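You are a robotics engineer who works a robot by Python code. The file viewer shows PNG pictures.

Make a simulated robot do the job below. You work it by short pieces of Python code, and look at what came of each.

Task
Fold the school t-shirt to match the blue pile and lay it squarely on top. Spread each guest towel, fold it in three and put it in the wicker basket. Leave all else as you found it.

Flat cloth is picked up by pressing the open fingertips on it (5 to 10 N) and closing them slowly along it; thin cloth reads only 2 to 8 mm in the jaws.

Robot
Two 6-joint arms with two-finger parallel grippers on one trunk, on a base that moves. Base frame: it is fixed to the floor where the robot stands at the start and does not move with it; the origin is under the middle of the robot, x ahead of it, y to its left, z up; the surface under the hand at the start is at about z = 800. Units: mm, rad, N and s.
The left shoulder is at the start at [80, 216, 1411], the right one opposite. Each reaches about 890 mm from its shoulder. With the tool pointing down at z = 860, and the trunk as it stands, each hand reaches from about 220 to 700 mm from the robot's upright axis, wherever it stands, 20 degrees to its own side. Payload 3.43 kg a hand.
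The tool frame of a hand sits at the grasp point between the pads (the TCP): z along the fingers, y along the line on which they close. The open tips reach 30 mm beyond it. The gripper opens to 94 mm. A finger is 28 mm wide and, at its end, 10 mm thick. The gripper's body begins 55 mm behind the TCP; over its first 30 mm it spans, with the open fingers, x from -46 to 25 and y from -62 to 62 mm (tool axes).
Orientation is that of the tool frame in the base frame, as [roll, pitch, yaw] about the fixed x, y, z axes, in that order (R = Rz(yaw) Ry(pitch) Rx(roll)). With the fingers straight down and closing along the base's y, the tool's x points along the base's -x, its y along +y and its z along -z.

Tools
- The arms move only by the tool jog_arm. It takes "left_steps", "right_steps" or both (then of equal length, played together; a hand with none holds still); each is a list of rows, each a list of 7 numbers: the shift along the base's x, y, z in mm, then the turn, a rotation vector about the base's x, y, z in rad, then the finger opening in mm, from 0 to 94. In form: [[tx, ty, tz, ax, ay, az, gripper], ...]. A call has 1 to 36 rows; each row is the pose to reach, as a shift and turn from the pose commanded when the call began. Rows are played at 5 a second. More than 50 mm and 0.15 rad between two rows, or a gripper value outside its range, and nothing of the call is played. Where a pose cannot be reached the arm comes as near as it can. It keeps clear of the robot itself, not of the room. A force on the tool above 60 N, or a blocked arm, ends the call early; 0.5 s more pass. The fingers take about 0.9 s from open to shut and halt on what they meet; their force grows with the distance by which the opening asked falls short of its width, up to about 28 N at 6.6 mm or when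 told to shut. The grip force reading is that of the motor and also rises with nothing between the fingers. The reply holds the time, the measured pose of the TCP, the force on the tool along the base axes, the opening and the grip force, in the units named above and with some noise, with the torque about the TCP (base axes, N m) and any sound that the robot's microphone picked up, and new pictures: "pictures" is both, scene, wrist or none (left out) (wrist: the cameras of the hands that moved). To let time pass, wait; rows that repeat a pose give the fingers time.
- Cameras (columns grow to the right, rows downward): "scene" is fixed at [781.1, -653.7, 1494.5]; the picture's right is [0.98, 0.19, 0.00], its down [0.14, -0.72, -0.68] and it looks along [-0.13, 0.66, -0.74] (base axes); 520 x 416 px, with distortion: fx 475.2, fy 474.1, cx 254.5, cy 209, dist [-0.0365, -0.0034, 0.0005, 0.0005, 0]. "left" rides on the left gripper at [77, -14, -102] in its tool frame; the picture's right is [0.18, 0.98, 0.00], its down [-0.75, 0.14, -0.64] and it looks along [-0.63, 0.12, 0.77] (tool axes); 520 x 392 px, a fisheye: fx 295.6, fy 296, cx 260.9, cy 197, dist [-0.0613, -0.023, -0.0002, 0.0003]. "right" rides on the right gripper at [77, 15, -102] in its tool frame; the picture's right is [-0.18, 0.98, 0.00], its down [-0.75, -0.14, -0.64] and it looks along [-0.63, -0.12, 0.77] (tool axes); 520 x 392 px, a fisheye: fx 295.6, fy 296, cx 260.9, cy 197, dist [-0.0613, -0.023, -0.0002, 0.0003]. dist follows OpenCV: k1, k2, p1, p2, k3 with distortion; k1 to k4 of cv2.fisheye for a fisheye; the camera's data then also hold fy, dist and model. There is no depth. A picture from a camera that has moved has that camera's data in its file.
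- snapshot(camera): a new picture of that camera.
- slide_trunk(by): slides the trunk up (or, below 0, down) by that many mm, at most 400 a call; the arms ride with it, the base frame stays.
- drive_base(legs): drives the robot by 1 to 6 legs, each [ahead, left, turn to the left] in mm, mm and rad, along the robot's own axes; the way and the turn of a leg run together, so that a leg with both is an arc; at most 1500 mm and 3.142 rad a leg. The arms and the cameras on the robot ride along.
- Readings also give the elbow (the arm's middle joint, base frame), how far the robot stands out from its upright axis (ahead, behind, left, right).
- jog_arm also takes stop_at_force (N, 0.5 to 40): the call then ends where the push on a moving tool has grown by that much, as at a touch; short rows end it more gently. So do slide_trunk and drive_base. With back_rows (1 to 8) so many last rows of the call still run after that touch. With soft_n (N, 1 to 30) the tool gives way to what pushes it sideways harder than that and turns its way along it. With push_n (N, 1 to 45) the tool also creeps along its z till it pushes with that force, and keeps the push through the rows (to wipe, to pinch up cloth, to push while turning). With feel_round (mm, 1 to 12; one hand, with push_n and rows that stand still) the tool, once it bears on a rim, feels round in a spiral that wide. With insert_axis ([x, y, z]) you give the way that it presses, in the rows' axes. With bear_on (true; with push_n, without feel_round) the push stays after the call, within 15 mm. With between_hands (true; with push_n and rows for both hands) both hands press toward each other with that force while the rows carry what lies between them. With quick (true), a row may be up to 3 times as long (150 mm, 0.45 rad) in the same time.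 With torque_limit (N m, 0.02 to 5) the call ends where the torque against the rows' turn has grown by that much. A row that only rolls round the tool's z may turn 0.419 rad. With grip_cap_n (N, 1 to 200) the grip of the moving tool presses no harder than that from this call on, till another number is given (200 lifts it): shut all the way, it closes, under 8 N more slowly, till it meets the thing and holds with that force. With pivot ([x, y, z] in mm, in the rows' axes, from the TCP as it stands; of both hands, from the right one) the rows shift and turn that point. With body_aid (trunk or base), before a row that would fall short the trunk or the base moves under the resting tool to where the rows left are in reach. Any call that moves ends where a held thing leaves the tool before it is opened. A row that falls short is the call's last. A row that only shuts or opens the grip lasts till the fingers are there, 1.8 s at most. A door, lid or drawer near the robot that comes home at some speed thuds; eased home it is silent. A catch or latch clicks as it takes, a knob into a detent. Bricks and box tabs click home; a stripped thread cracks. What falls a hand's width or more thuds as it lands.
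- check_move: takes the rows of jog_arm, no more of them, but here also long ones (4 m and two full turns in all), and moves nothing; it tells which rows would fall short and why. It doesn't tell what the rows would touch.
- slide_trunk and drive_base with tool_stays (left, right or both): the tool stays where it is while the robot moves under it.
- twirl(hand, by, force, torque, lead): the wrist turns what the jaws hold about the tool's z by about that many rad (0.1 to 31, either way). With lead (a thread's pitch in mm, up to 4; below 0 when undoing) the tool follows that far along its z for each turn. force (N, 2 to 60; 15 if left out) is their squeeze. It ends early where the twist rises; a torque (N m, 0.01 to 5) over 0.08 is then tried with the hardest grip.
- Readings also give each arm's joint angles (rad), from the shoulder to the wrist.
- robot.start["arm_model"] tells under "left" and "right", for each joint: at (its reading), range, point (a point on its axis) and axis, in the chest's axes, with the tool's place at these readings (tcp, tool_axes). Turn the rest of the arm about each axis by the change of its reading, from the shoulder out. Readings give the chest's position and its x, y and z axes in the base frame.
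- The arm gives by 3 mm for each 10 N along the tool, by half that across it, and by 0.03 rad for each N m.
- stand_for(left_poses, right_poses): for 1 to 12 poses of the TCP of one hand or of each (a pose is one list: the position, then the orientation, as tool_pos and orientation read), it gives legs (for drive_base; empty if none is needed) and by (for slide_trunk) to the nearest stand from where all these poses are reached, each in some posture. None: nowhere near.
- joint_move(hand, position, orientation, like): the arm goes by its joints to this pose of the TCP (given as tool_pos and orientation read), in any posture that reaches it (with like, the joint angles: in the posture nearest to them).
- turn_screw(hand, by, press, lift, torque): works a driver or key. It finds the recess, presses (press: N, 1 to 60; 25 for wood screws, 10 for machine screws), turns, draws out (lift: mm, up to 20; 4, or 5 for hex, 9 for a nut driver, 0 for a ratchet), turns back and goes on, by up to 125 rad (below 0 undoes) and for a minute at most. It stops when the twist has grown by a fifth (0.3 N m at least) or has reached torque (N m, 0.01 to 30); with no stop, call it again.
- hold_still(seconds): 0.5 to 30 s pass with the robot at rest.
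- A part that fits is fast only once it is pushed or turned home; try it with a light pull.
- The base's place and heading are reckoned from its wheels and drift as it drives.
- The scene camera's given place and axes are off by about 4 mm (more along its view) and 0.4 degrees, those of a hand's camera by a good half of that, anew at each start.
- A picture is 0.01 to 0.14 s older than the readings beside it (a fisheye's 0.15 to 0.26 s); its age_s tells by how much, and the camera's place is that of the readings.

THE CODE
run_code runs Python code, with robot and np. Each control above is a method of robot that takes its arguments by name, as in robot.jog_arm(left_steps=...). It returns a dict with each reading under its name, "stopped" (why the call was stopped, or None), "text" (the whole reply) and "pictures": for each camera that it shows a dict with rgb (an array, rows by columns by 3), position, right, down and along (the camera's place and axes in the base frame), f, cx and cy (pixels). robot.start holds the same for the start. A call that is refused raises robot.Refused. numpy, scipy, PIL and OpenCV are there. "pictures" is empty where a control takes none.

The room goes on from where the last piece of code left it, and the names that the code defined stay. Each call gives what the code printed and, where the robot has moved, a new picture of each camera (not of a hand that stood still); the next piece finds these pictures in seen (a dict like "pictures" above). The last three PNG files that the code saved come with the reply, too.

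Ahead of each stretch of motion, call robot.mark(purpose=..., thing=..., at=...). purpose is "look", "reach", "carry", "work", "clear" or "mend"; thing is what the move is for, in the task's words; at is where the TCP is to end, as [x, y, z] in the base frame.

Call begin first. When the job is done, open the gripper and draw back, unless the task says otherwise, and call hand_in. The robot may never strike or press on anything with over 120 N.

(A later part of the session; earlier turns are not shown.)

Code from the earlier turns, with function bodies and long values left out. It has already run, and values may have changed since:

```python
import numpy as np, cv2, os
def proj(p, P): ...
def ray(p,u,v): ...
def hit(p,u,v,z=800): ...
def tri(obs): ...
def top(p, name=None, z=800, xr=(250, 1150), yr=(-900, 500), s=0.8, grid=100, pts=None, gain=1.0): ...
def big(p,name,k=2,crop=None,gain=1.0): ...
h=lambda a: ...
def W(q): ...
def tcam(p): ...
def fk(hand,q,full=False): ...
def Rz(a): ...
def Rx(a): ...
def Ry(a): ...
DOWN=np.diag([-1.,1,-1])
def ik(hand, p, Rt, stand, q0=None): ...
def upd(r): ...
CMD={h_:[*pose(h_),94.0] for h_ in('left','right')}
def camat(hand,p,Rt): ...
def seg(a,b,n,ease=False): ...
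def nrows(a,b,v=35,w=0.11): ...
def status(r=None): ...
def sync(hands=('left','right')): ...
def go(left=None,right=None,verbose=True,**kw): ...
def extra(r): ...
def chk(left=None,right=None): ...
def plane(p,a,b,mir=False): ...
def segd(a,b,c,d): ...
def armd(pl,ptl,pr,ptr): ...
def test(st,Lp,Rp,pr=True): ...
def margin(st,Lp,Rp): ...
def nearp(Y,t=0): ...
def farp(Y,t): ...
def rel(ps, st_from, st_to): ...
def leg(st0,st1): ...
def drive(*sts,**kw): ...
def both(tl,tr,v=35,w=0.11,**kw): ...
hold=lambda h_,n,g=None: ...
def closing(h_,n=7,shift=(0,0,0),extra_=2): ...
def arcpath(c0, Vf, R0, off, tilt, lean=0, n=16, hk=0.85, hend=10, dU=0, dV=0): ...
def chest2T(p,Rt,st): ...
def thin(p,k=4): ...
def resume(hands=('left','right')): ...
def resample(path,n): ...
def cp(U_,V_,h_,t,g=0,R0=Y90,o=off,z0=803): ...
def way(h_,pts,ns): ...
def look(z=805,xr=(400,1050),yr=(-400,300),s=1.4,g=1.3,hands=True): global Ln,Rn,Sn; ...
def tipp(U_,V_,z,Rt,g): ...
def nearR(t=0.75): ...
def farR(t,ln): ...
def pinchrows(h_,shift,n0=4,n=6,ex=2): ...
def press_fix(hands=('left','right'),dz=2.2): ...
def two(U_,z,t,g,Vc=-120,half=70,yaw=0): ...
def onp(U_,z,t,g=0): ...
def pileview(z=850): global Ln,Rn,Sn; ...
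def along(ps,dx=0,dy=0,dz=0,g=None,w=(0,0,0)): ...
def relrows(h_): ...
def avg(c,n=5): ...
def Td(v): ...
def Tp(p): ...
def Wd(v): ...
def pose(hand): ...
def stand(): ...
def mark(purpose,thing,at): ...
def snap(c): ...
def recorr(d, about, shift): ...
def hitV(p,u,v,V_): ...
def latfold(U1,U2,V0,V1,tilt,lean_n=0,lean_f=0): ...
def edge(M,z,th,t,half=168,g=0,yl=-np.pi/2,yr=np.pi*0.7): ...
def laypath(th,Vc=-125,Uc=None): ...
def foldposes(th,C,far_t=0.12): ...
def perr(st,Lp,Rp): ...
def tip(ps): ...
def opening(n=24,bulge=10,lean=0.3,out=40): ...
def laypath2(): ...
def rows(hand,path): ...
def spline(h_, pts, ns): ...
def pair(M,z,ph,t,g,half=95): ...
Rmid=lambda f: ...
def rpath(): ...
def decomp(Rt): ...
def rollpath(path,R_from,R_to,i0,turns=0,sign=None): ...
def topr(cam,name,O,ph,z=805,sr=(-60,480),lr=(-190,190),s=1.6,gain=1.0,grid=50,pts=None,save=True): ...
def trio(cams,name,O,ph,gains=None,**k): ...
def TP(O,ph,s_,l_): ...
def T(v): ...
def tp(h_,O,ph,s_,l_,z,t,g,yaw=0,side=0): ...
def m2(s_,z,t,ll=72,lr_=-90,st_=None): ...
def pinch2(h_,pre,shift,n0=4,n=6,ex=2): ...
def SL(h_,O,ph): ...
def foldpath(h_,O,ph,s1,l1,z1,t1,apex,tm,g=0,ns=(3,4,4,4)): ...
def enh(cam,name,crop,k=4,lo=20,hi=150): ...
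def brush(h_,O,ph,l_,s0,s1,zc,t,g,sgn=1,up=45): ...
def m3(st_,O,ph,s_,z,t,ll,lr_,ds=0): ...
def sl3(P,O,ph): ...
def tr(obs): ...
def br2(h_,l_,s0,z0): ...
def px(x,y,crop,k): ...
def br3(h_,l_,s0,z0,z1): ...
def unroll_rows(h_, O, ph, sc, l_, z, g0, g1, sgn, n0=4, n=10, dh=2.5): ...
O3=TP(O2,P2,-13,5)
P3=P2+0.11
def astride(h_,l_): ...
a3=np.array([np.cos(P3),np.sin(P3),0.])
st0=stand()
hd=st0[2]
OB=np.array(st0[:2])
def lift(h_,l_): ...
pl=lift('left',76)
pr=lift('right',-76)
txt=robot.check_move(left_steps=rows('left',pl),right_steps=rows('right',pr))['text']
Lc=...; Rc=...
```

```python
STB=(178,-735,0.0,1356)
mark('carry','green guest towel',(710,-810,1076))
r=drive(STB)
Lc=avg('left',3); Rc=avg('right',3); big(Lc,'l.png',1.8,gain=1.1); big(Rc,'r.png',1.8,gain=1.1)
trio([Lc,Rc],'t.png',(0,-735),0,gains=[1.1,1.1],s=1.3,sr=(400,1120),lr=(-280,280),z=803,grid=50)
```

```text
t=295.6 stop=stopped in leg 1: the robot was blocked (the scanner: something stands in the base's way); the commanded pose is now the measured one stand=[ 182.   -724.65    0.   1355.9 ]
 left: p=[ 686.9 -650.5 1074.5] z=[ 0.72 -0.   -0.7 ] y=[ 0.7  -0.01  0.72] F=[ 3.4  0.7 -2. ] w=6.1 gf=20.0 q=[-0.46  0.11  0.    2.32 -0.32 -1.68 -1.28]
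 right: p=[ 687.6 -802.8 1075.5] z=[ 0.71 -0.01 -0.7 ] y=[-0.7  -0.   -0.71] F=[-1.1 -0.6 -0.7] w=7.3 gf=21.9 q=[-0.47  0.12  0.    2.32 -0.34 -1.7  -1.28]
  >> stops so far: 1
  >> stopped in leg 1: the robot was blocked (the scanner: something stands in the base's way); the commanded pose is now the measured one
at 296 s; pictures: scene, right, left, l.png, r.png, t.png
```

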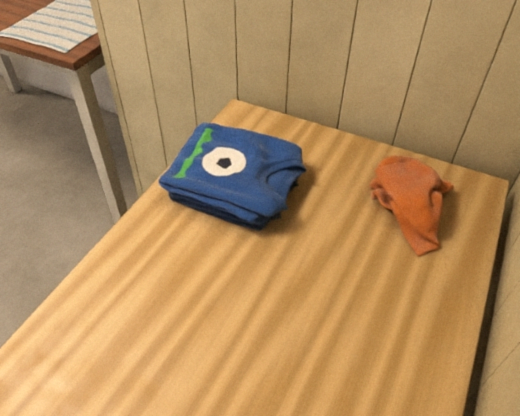

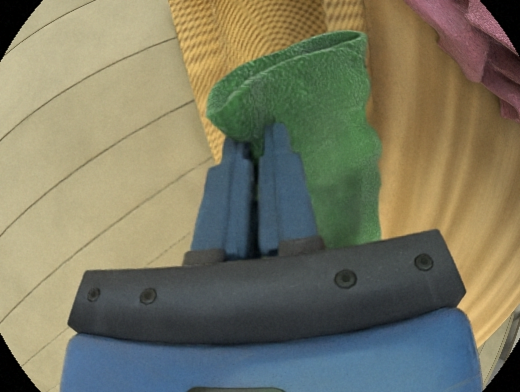

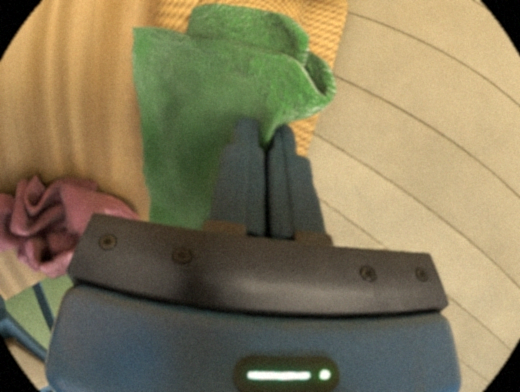

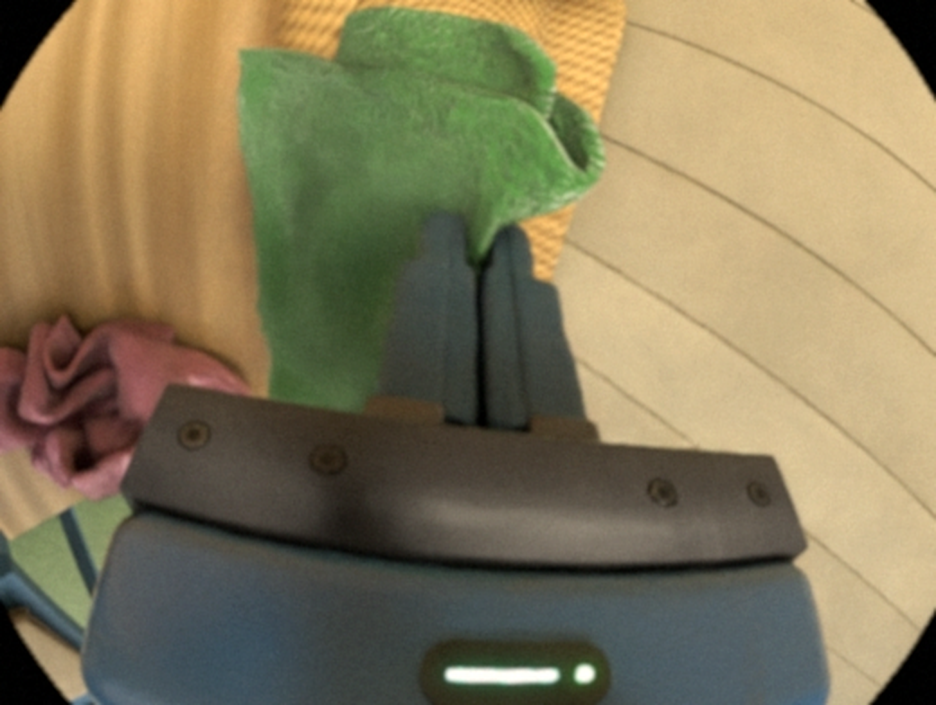

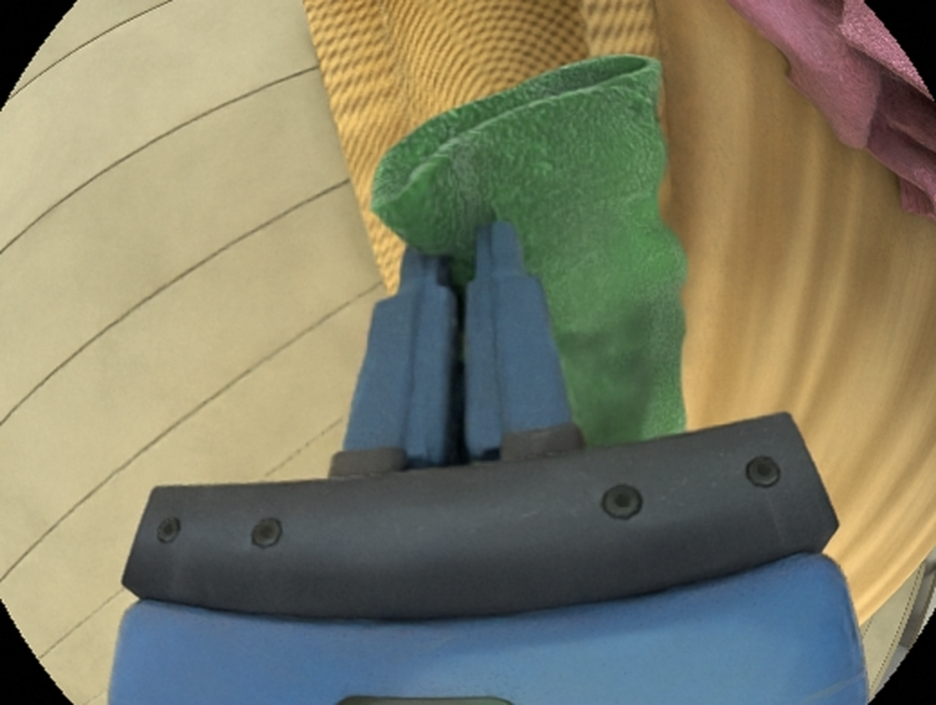

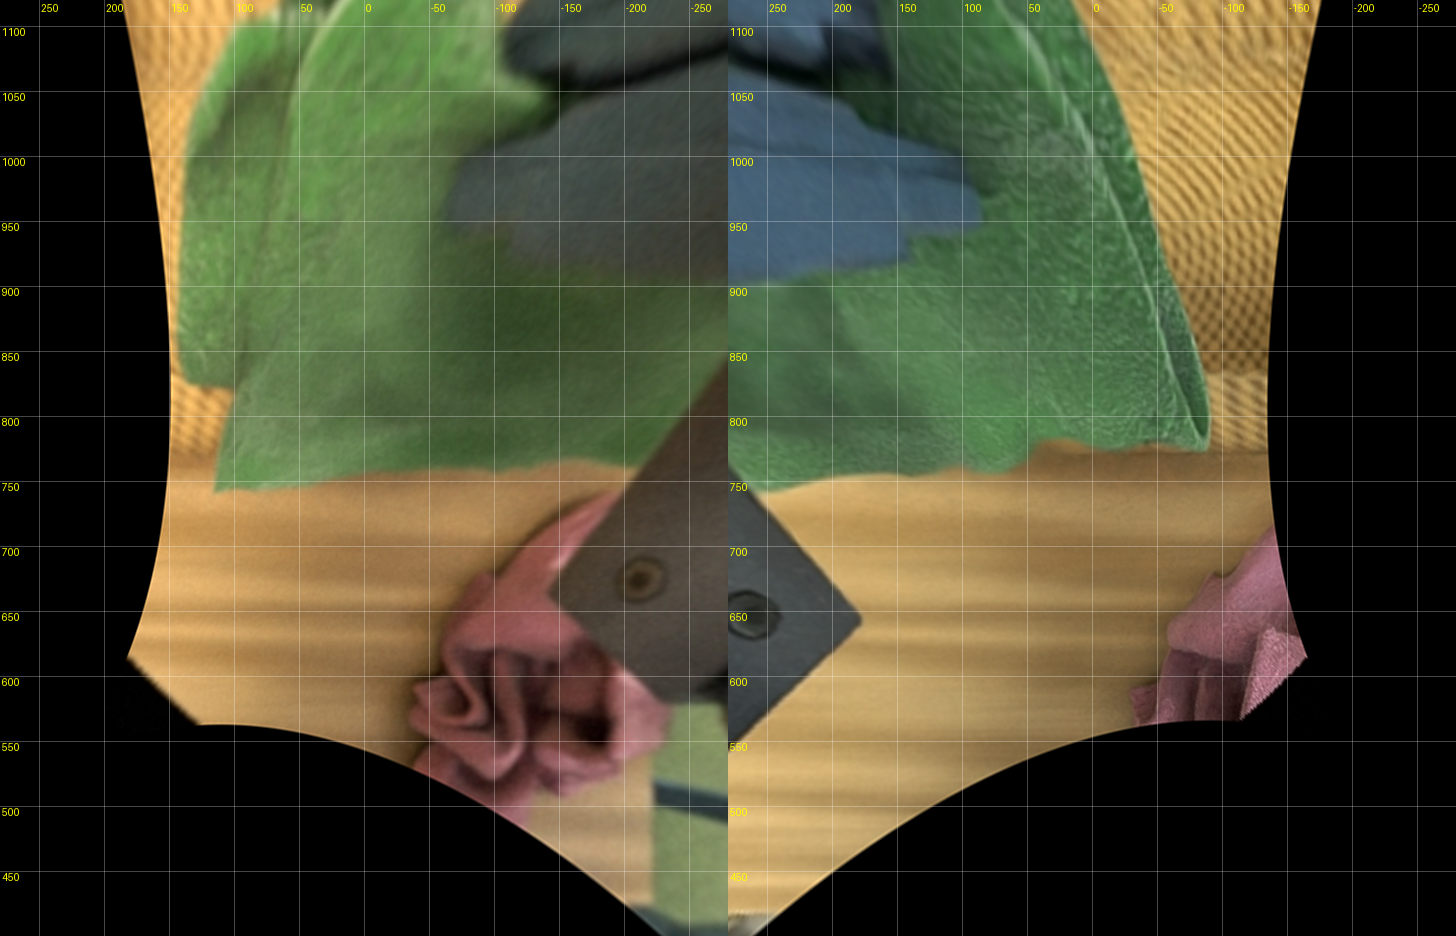

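```python
OK_=np.array([0.,-735.])
def pairp(O,ph,s_,z,t,g,half=76,dl=0):
    return tp('left',O,ph,s_,half+dl,z,t,g),tp('right',O,ph,s_,-half+dl,z,t,g)
stb=stand()
for s_,z,t in ((850,960,0.6),(865,905,0.55),(945,826,0.45),(975,830,0.5),(990,880,0.55)):
    a,b=pairp(OK_,0,s_,z,t,0); print(s_,z,t,margin((stb[0],stb[1],stb[2],1266),[a],[b]))
a,b=pairp(OK_,0,850,1050,0.62,0)
pl,pr=both(a,b,v=30)
txt=robot.check_move(left_steps=rows('left',pl),right_steps=rows('right',pr))['text']; print(txt)
if txt.startswith('every'):
    mark('carry','green guest towel: into the wicker basket',pairp(OK_,0,945,826,0.45,0)[1][0])
    r=go(pl,pr)
    L1=avg('left',3); R1=avg('right',3)
    r=robot.slide_trunk(by=-90); upd(r); sync(); status()
    Lc=avg('left',3); Rc=avg('right',3); big(Lc,'l.png',1.8,gain=1.1); big(Rc,'r.png',1.8,gain=1.1); big(R1,'r1.png',1.8,gain=1.1)
```

```text
850 960 0.6 (0.0, 152, np.float64(0.29), np.float64(1.75))
865 905 0.55 (0.0, 152, np.float64(0.41), np.float64(1.6))
945 826 0.45 (0.0, 152, np.float64(0.73), np.float64(0.92))
975 830 0.5 (0.0, 152, np.float64(0.86), np.float64(0.74))
990 880 0.55 (0.0, 152, np.float64(0.79), np.float64(0.84))
every row is in reach
t=297.8 stop=None stand=[ 182.1  -724.63    0.   1355.9 ]
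 left: p=[ 833.3 -659.2 1072.9] z=[ 0.58 -0.   -0.81] y=[ 0.81 -0.    0.58] F=[3.4 0.7 1.7] w=6.1 gf=20.0 q=[-0.32  0.52  0.    1.76 -0.18 -1.68 -1.34]
 right: p=[ 833.2 -810.3 1073.6] z=[ 0.58 -0.   -0.81] y=[-0.81  0.   -0.58] F=[0.7 0.2 0.5] w=7.3 gf=21.4 q=[-0.28  0.51  0.    1.78 -0.17 -1.69 -1.36]
  >> left joints allow a turn about the tool's z of: [1.571, -4.189]
  >> right joints allow a turn about the tool's z of: [4.363, -1.571]
  >> stops so far: 1
t=299.5 stop=None stand=[ 182.1  -724.63    0.   1265.5 ]
 left: p=[ 833.3 -659.   983.7] z=[ 0.58 -0.   -0.81] y=[ 0.81 -0.    0.58] F=[2.5 0.4 0.9] w=6.1 gf=20.3 q=[-0.32  0.52  0.    1.76 -0.18 -1.69 -1.34]
 right: p=[ 833.2 -810.2  984.3] z=[ 0.58 -0.   -0.81] y=[-0.81  0.   -0.58] F=[-0.1 -1.2 -0.1] w=7.3 gf=21.3 q=[-0.28  0.51  0.    1.78 -0.17 -1.69 -1.36]
at 300 s; pictures: scene, right, left, l.png, r.png, r1.png
```

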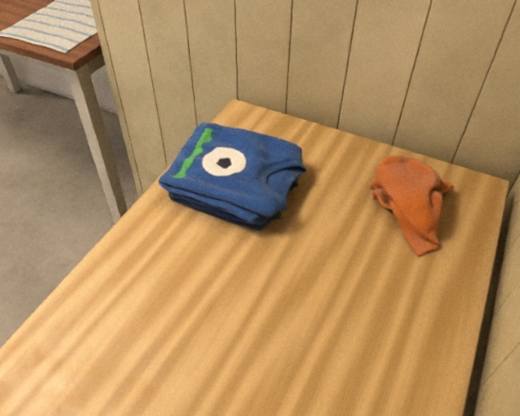

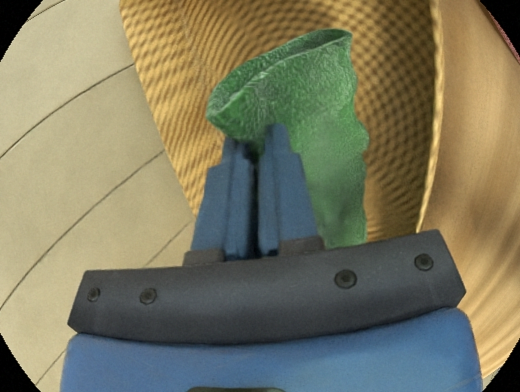

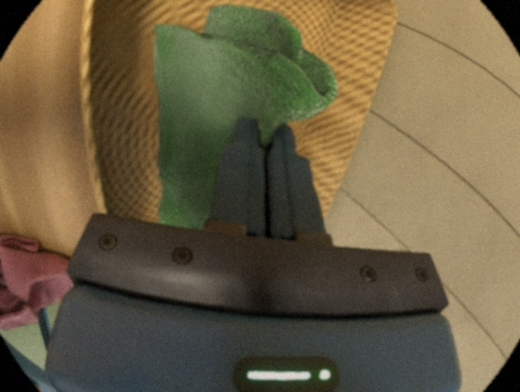

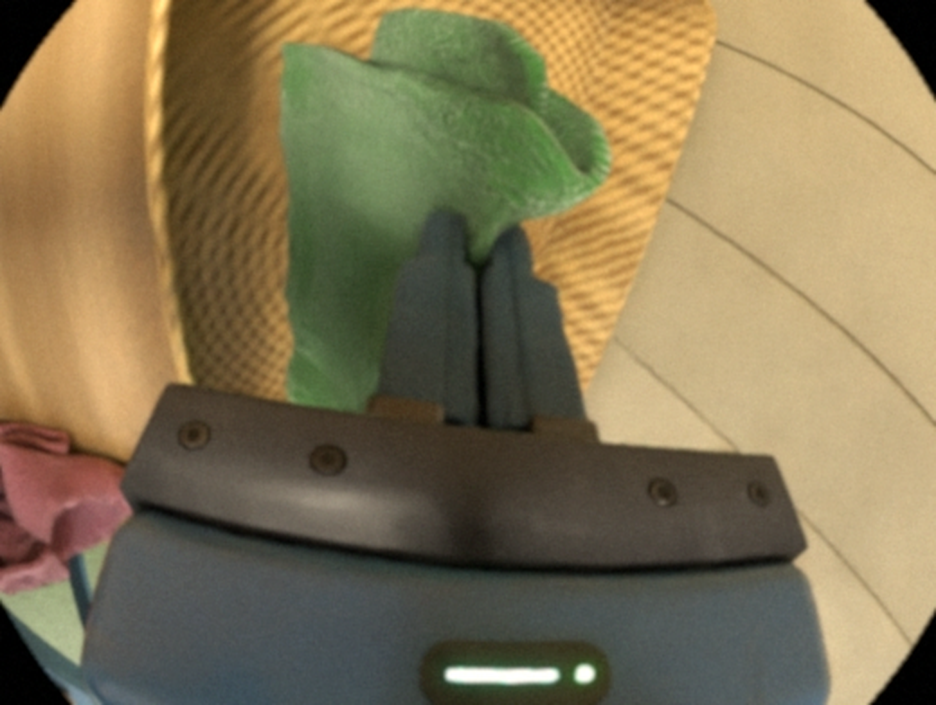

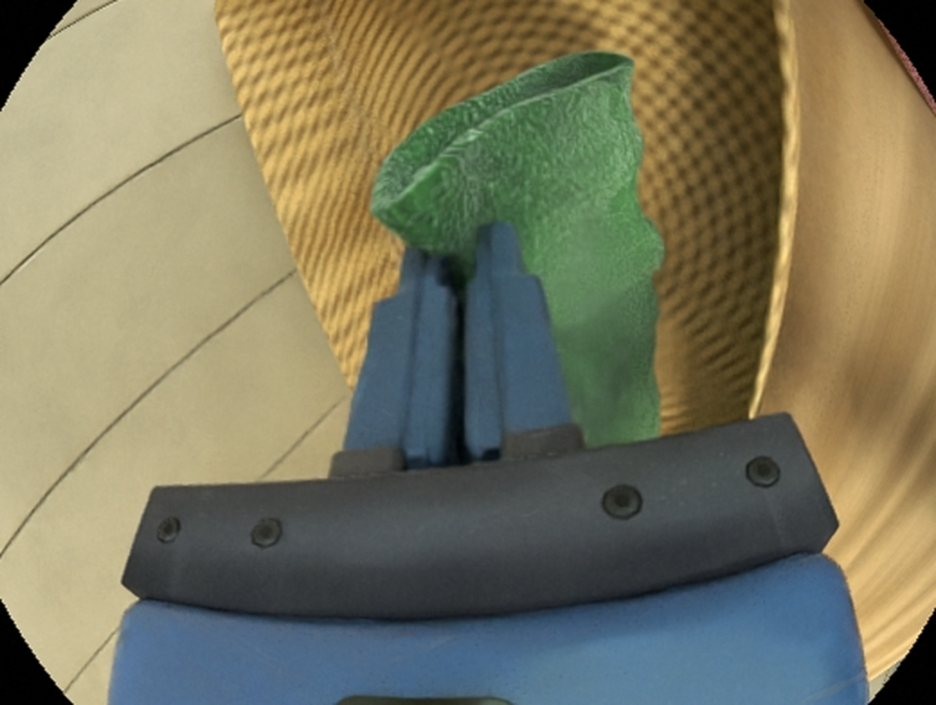

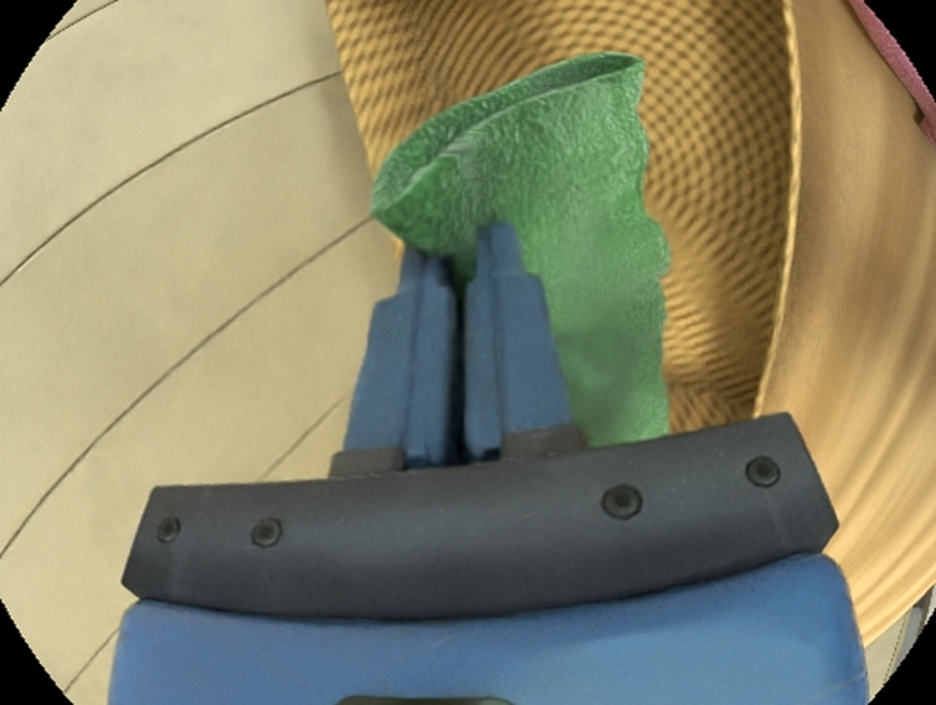

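```python
def lineUz(obs):
    Am=[];b=[]
    for c,u,v in obs:
        p0=hit(c,u,v,800); p1=hit(c,u,v,900); k=(p1[0]-p0[0])/100
        Am.append([1,-k]); b.append(p0[0]-k*800)
    return np.linalg.lstsq(np.array(Am),np.array(b),rcond=None)[0]
print('far rim',lineUz([(R1,330/1.8,20/1.8),(Rc,222/1.8,20/1.8)]),lineUz([(R1,368/1.8,170/1.8),(Rc,268/1.8,180/1.8)]))
for z in (900,915,930): print(z,'near rim',np.round(hit(Rc,791/1.8,150/1.8,z)),np.round(hit(Lc,155/1.8,150/1.8,z)),'far',np.round(hit(Rc,268/1.8,180/1.8,z)),np.round(hit(Lc,665/1.8,200/1.8,z)),'Lfar corner',np.round(hit(Lc,712/1.8,10/1.8,z)))
print('floor/far wall junction',np.round(hit(Rc,335/1.8,60/1.8,808)),np.round(hit(Rc,375/1.8,150/1.8,808)))
for U_ in (835,850): 
    for c,u,v in ((Rc,632/1.8,62/1.8),(Lc,285/1.8,46/1.8),(Lc,380/1.8,15/1.8)):
        p0=hit(c,u,v,800);p1=hit(c,u,v,900); f=(U_-p0[0])/(p1[0]-p0[0]); print(U_,np.round(p0+(p1-p0)*f),end=' ')
    print()
```

```text
far rim [1082.09813353  882.15621236] [1083.9455055   883.42707694]
900 near rim [ 768. -838.  900.] [ 771. -632.  900.] far [1053. -804.  900.] [1055. -681.  900.] Lfar corner [1041. -546.  900.]
915 near rim [ 767. -843.  915.] [ 770. -627.  915.] far [1026. -812.  915.] [1028. -671.  915.] Lfar corner [1015. -550.  915.]
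930 near rim [ 766. -847.  930.] [ 769. -623.  930.] far [ 998. -820.  930.] [1000. -662.  930.] Lfar corner [ 989. -553.  930.]
floor/far wall junction [1070. -861.  808.] [1053. -785.  808.]
835 [ 835. -852.  857.] 835 [ 835. -614.  826.] 835 [ 835. -592.  916.] 
850 [ 850. -845.  816.] 850 [ 850. -620.  777.] 850 [ 850. -594.  886.]
at 300 s; pictures: none, as the robot has not moved
```

```python
W_=[pairp(OK_,0,860,915,0.58,0),pairp(OK_,0,905,862,0.5,0),pairp(OK_,0,943,830,0.42,0)]
pl=spline('left',[a for a,b in W_],[3,4,5]); pr=spline('right',[b for a,b in W_],[3,4,5])
txt=robot.check_move(left_steps=rows('left',pl),right_steps=rows('right',pr))['text']; print(txt)
if txt.startswith('every'):
    r=go(pl,pr)
    L1=avg('left',2); R1=avg('right',2); big(L1,'l.png',1.8,gain=1.2); big(R1,'r.png',1.8,gain=1.1)
```

```text
every row is in reach
t=303.4 stop=None stand=[ 182.   -724.65    0.   1265.6 ]
 left: p=[ 930.4 -658.6  858. ] z=[ 0.41 -0.   -0.91] y=[0.91 0.   0.41] F=[ 1.6 -1.7  0.5] w=6.0 gf=20.1 q=[-0.25  0.8   0.    0.91 -0.1  -1.3  -1.31]
 right: p=[ 930.5 -811.2  857.1] z=[ 0.4   0.   -0.91] y=[-0.91 -0.   -0.4 ] F=[-1.2 -0.   1.1] w=7.3 gf=21.5 q=[-0.22  0.78  0.    0.94 -0.09 -1.31 -1.35]
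  >> left joints allow a turn about the tool's z of: [1.571, -4.189]
  >> right joints allow a turn about the tool's z of: [4.363, -1.571]
  >> stops so far: 1
at 303 s; pictures: scene, right, left, l.png, r.png
```

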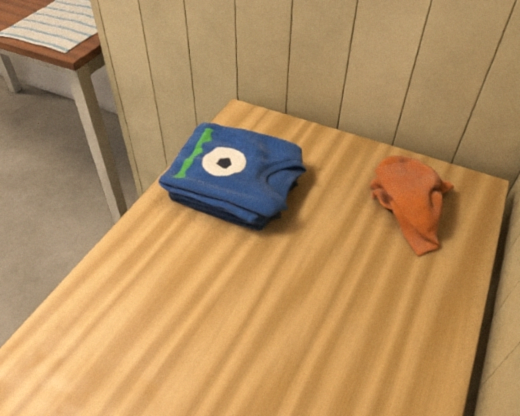

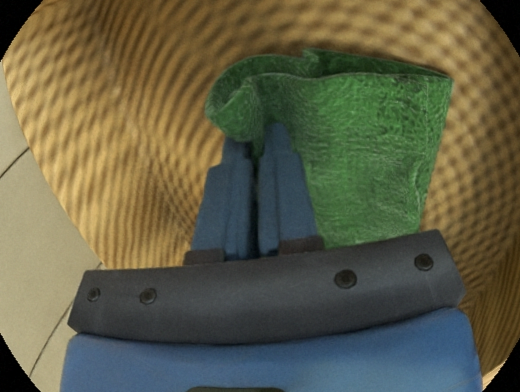

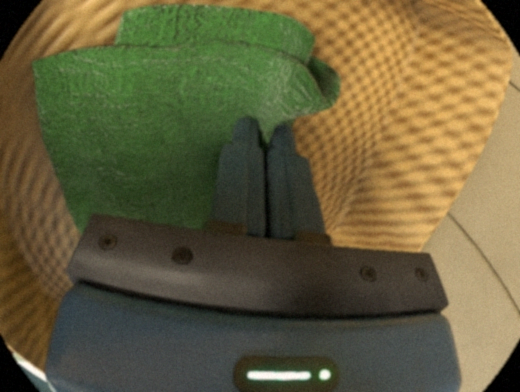

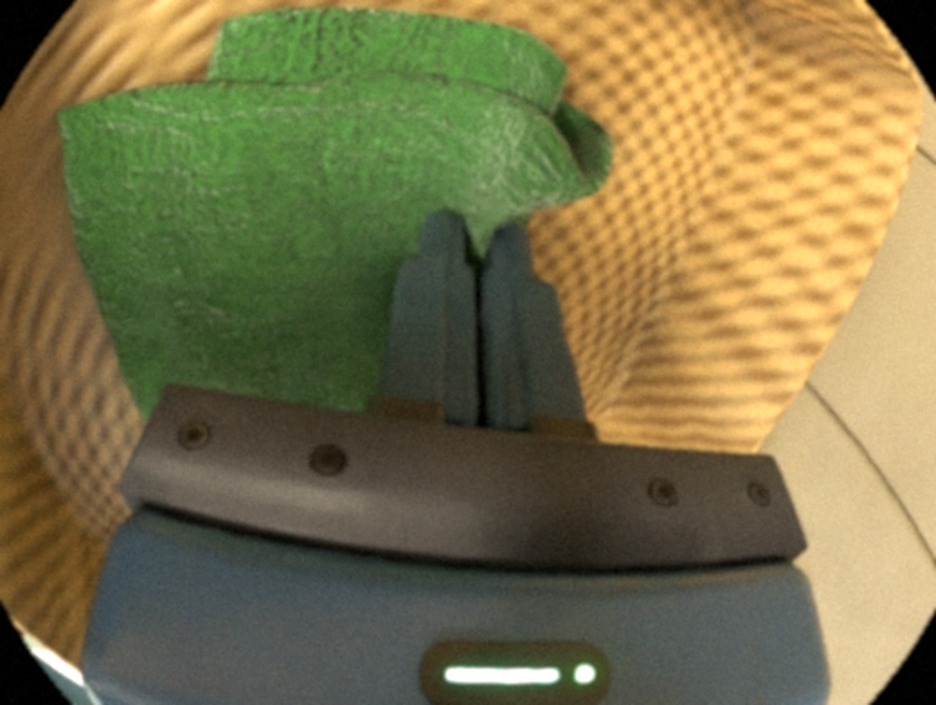

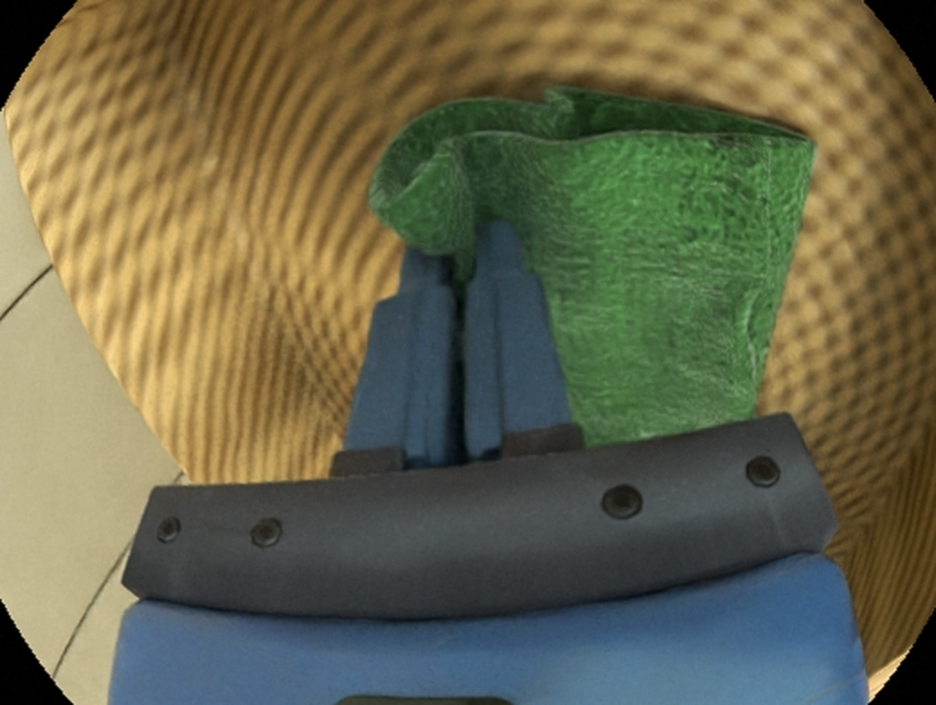

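```python
trio([L1,R1],'t.png',OK_,0,gains=[1.3,1.3],s=2.2,sr=(770,1080),lr=(-190,190),z=815,grid=25)
```

```text
at 303 s; pictures: t.png
```

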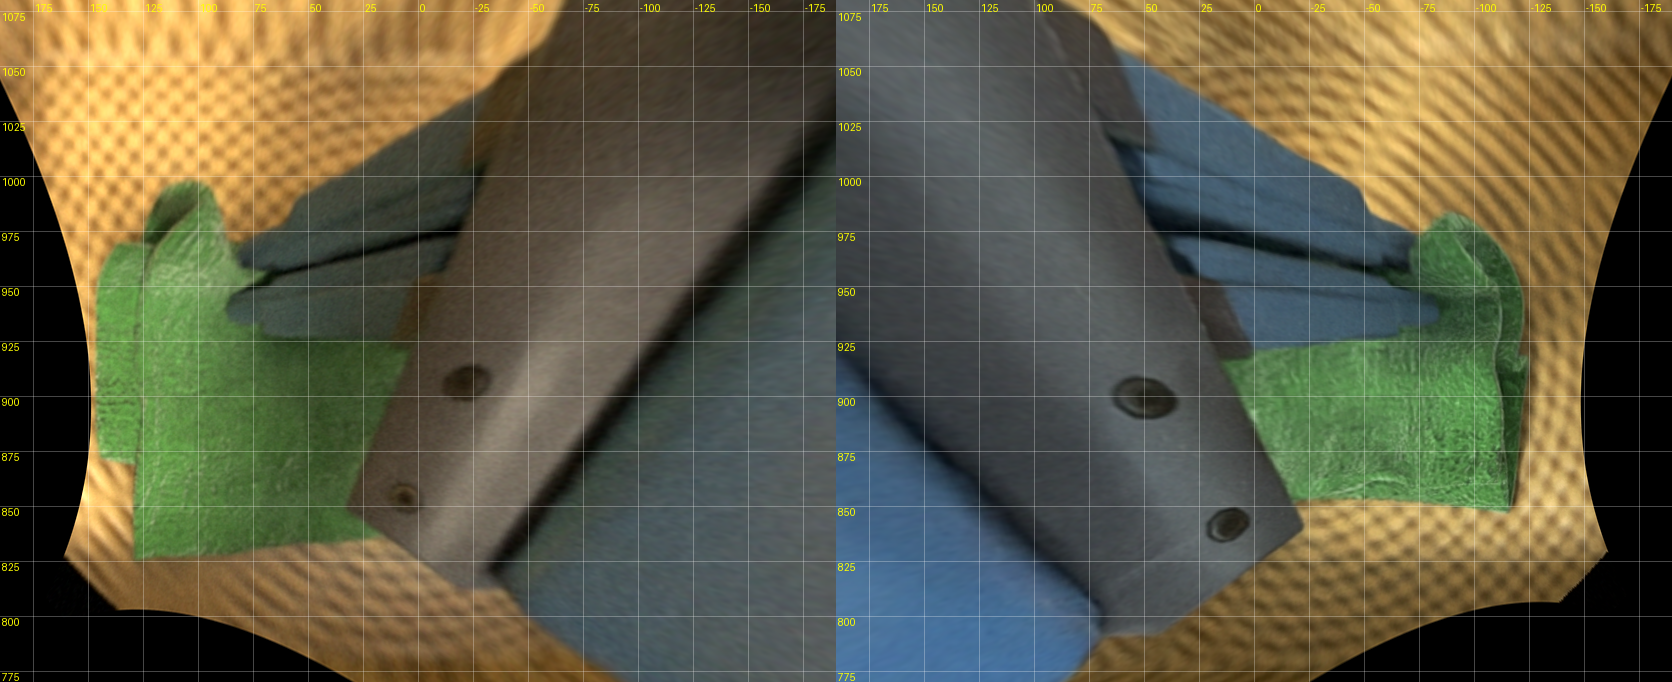

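```python
R1=avg('right',8); L1=avg('left',8)
enh(R1,'r.png',(195,30,465,170),5,30,135); enh(L1,'l.png',(20,0,350,140),4,40,150)
```

```text
at 303 s; pictures: r.png, l.png
```

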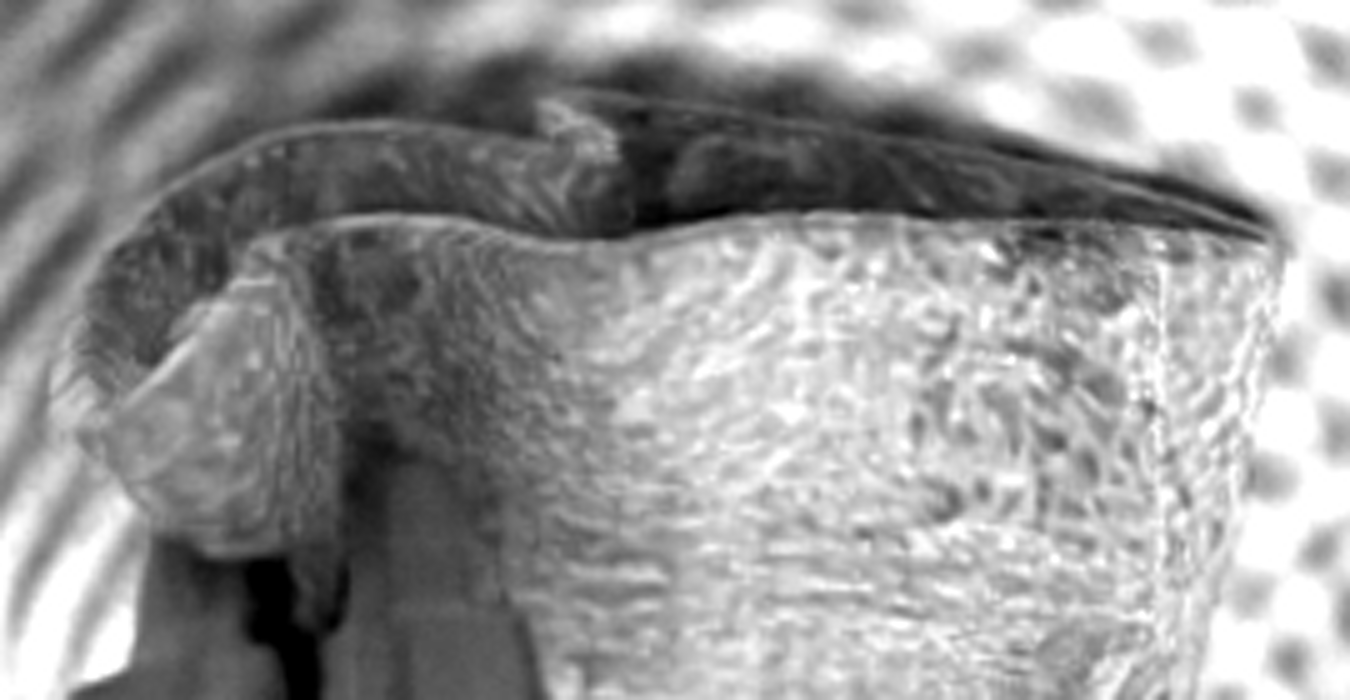

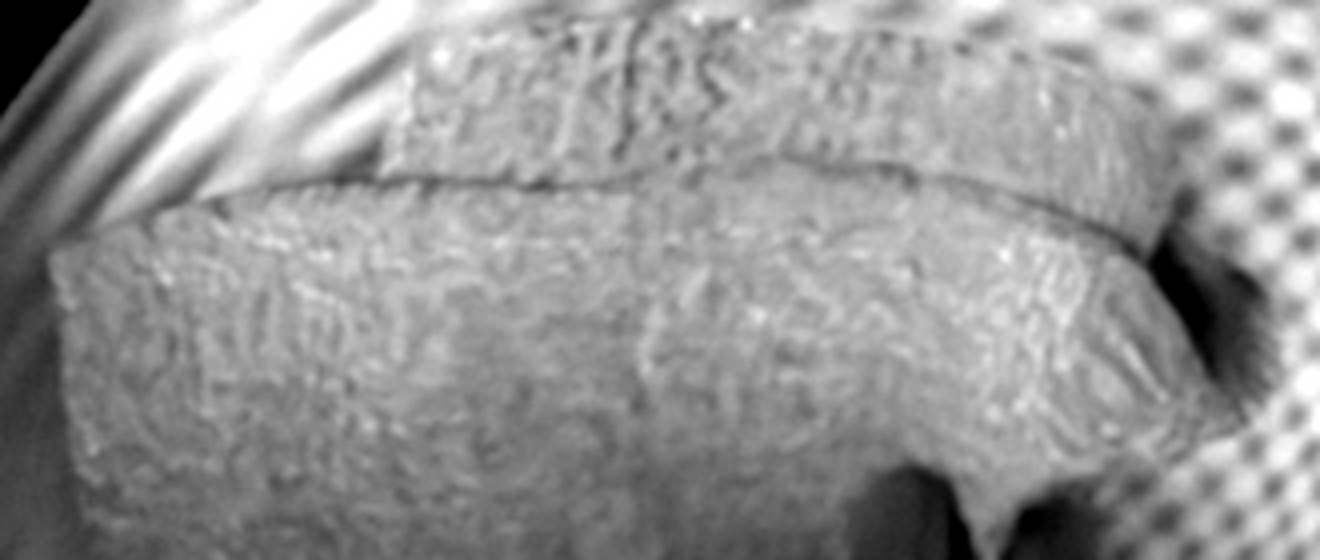

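```python
W_=[pairp(OK_,0,950,868,0.48,0),pairp(OK_,0,964,845,0.46,0),pairp(OK_,0,970,829,0.45,0)]
pl=spline('left',[a for a,b in W_],[3,2,2]); pr=spline('right',[b for a,b in W_],[3,2,2])
txt=robot.check_move(left_steps=rows('left',pl),right_steps=rows('right',pr))['text']; print(txt)
if txt.startswith('every'):
    mark('work','green guest towel: draw it straight in the basket',pr[-1][0])
    r=go(pl,pr)
    L1=avg('left',3); R1=avg('right',3); big(L1,'l.png',1.8,gain=1.2); big(R1,'r.png',1.8,gain=1.2)
    trio([L1,R1],'t.png',OK_,0,gains=[1.3,1.3],s=2.2,sr=(800,1080),lr=(-190,190),z=815,grid=25)
```

```text
every row is in reach
t=305.4 stop=None stand=[ 182.   -724.65    0.   1265.6 ]
 left: p=[ 956.1 -658.4  856.3] z=[ 0.44  0.   -0.9 ] y=[0.9  0.   0.44] F=[3.1 0.1 2.5] w=6.0 gf=19.6 q=[-0.24  0.89  0.    0.72 -0.11 -1.17 -1.31]
 right: p=[ 956.6 -811.   855.5] z=[ 0.43  0.   -0.9 ] y=[-0.9  -0.   -0.43] F=[-1.   0.2  1.7] w=7.3 gf=21.5 q=[-0.21  0.88  0.    0.74 -0.1  -1.18 -1.35]
  >> left joints allow a turn about the tool's z of: [1.571, -4.189]
  >> right joints allow a turn about the tool's z of: [4.363, -1.571]
  >> stops so far: 1
at 305 s; pictures: scene, right, left, l.png, r.png, t.png
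```

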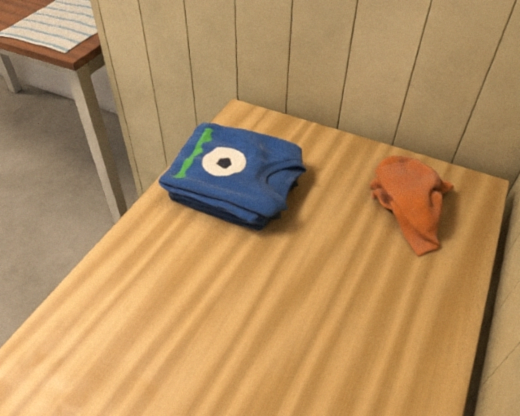

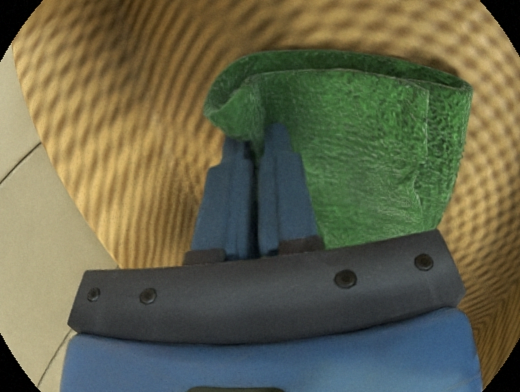

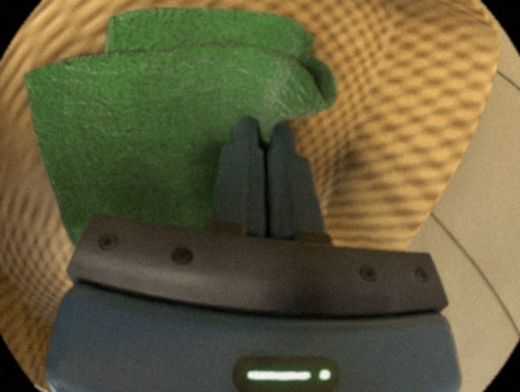

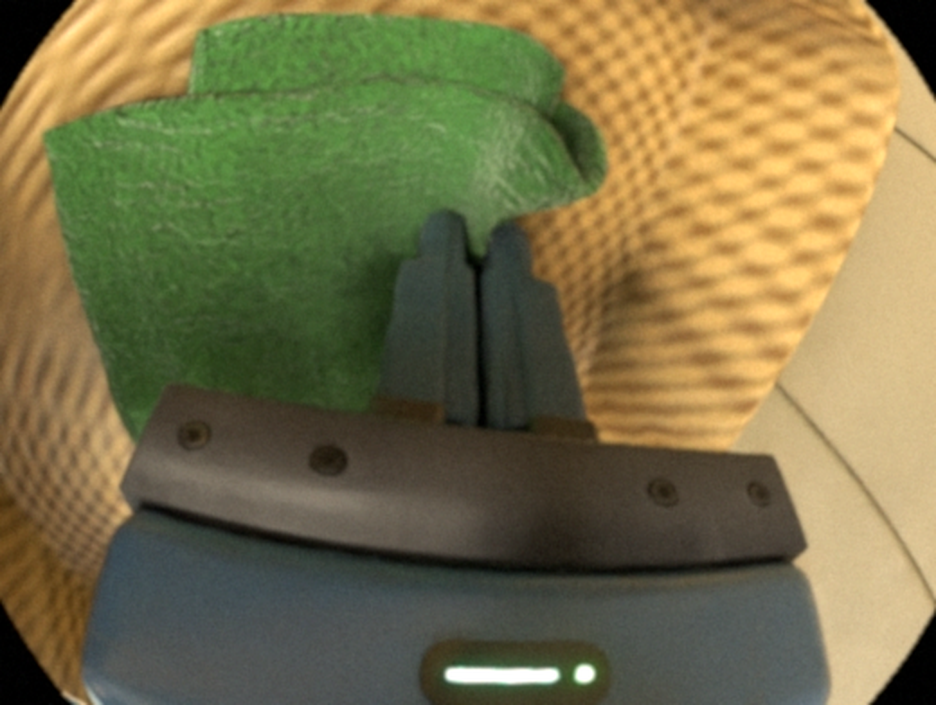

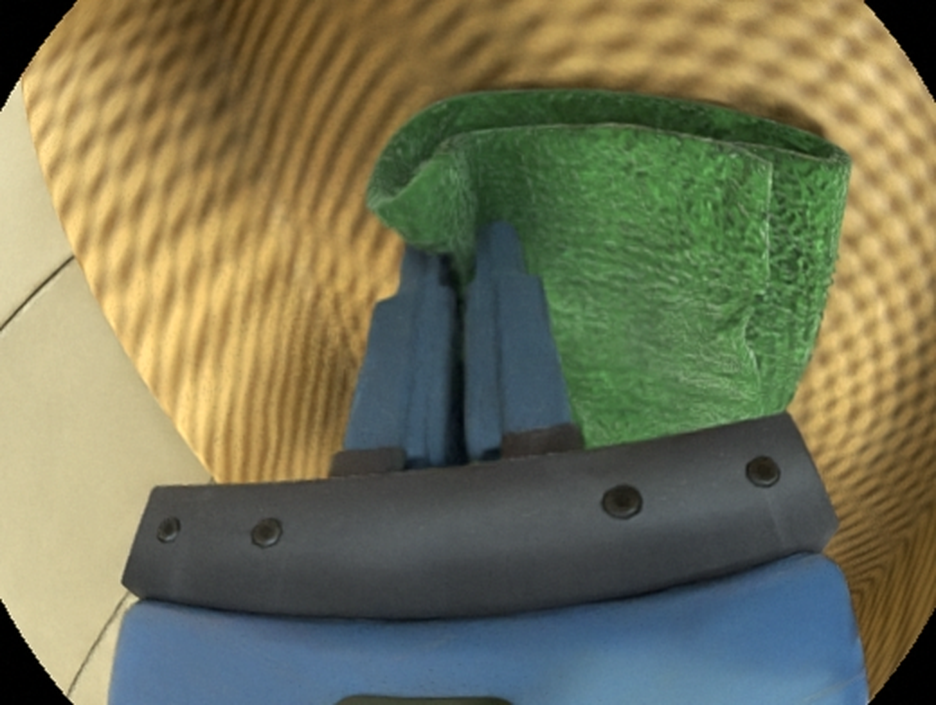

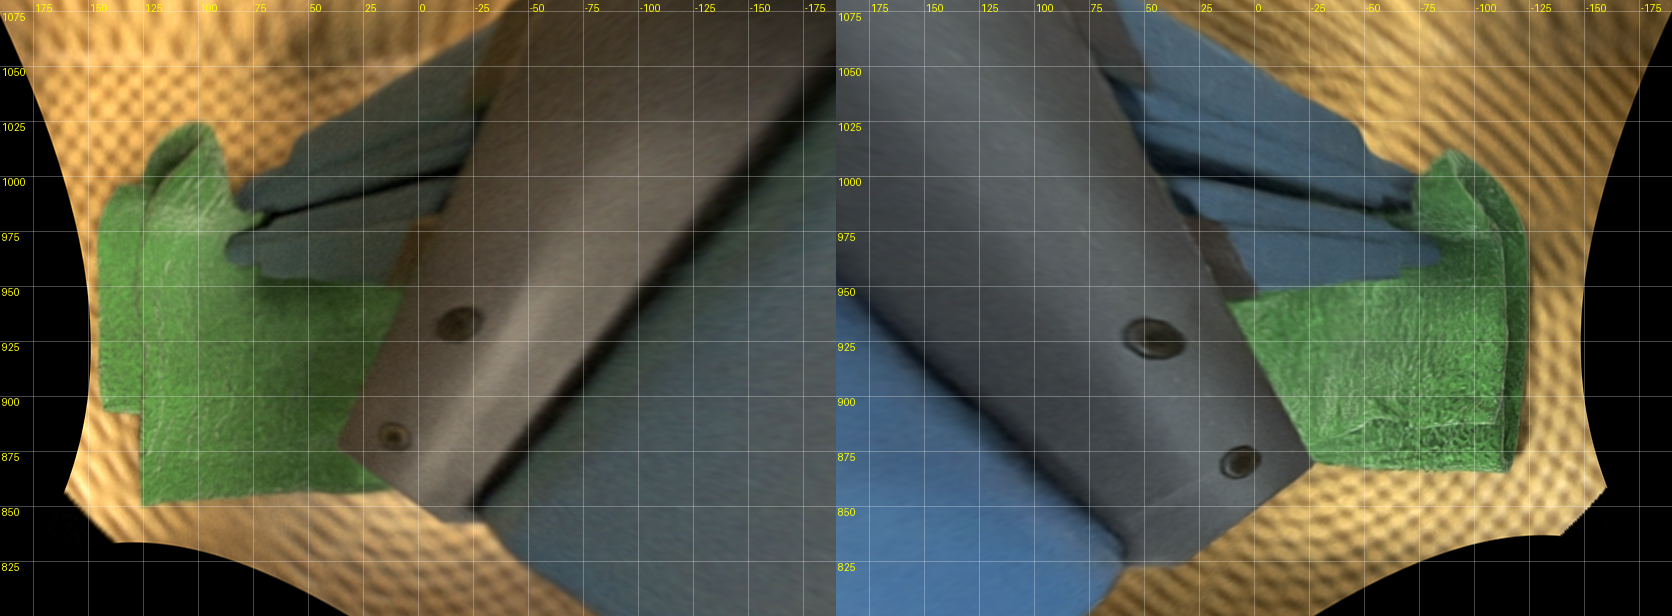

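```python
def dn(U_,V_,z,t,g,yaw=0): return tipp(U_,V_,z,Ry(-t)@Rz(yaw)@DOWN,g)
Lp_=[tp('left',OK_,0,989,76,840,0.45,48),tp('left',OK_,0,975,80,885,0.42,48)]
p1=spline('left',Lp_,[4,3])
end=dn(869,-735+96,845,0.1,46)
keep=CMD['left']; CMD['left']=p1[-1]
p2=spline('left',[dn(905,-735+94,895,0.25,46,-0.6),end],[8,6]); CMD['left']=keep
pl=p1+p2
txt=robot.check_move(left_steps=rows('left',pl))['text']; print(txt)
print([margin(stand(),[a],[CMD['right']])[:2] for a in pl[::3]])
if txt.startswith('every'):
    mark('mend','green guest towel: re-lay the overhanging end of the top flap',end[0])
    r=go(pl,None)
    L1=avg('left',3); R1=avg('right',3); big(L1,'l.png',1.8,gain=1.2)
    trio([L1,R1],'t.png',OK_,0,gains=[1.3,1.3],s=2.2,sr=(800,1080),lr=(-190,190),z=812,grid=25)
```

```text
every row is in reach
[(0.0, 152), (0.0, 154), (0.0, 159), (0.0, 162), (0.0, 166), (0.0, 170), (0.0, 171)]
t=310.3 stop=None stand=[ 182.   -724.65    0.   1265.6 ]
 left: p=[ 865.5 -638.6  874.9] z=[ 0.1  -0.   -0.99] y=[-0.  1. -0.] F=[ 2.3 -1.   2.1] w=45.4 gf=0.0 q=[-0.22  0.78  0.    1.04 -0.02 -1.73  0.21]
 right: p=[ 956.5 -811.3  855.3] z=[ 0.43  0.   -0.9 ] y=[-0.9  -0.   -0.43] F=[-1.   0.6  1.6] w=7.3 gf=22.2 q=[-0.21  0.88  0.    0.74 -0.1  -1.18 -1.35]
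  >> left joints allow a turn about the tool's z of: [3.142, -2.793]
  >> stops so far: 1
at 310 s; pictures: scene, left, l.png, t.png
```

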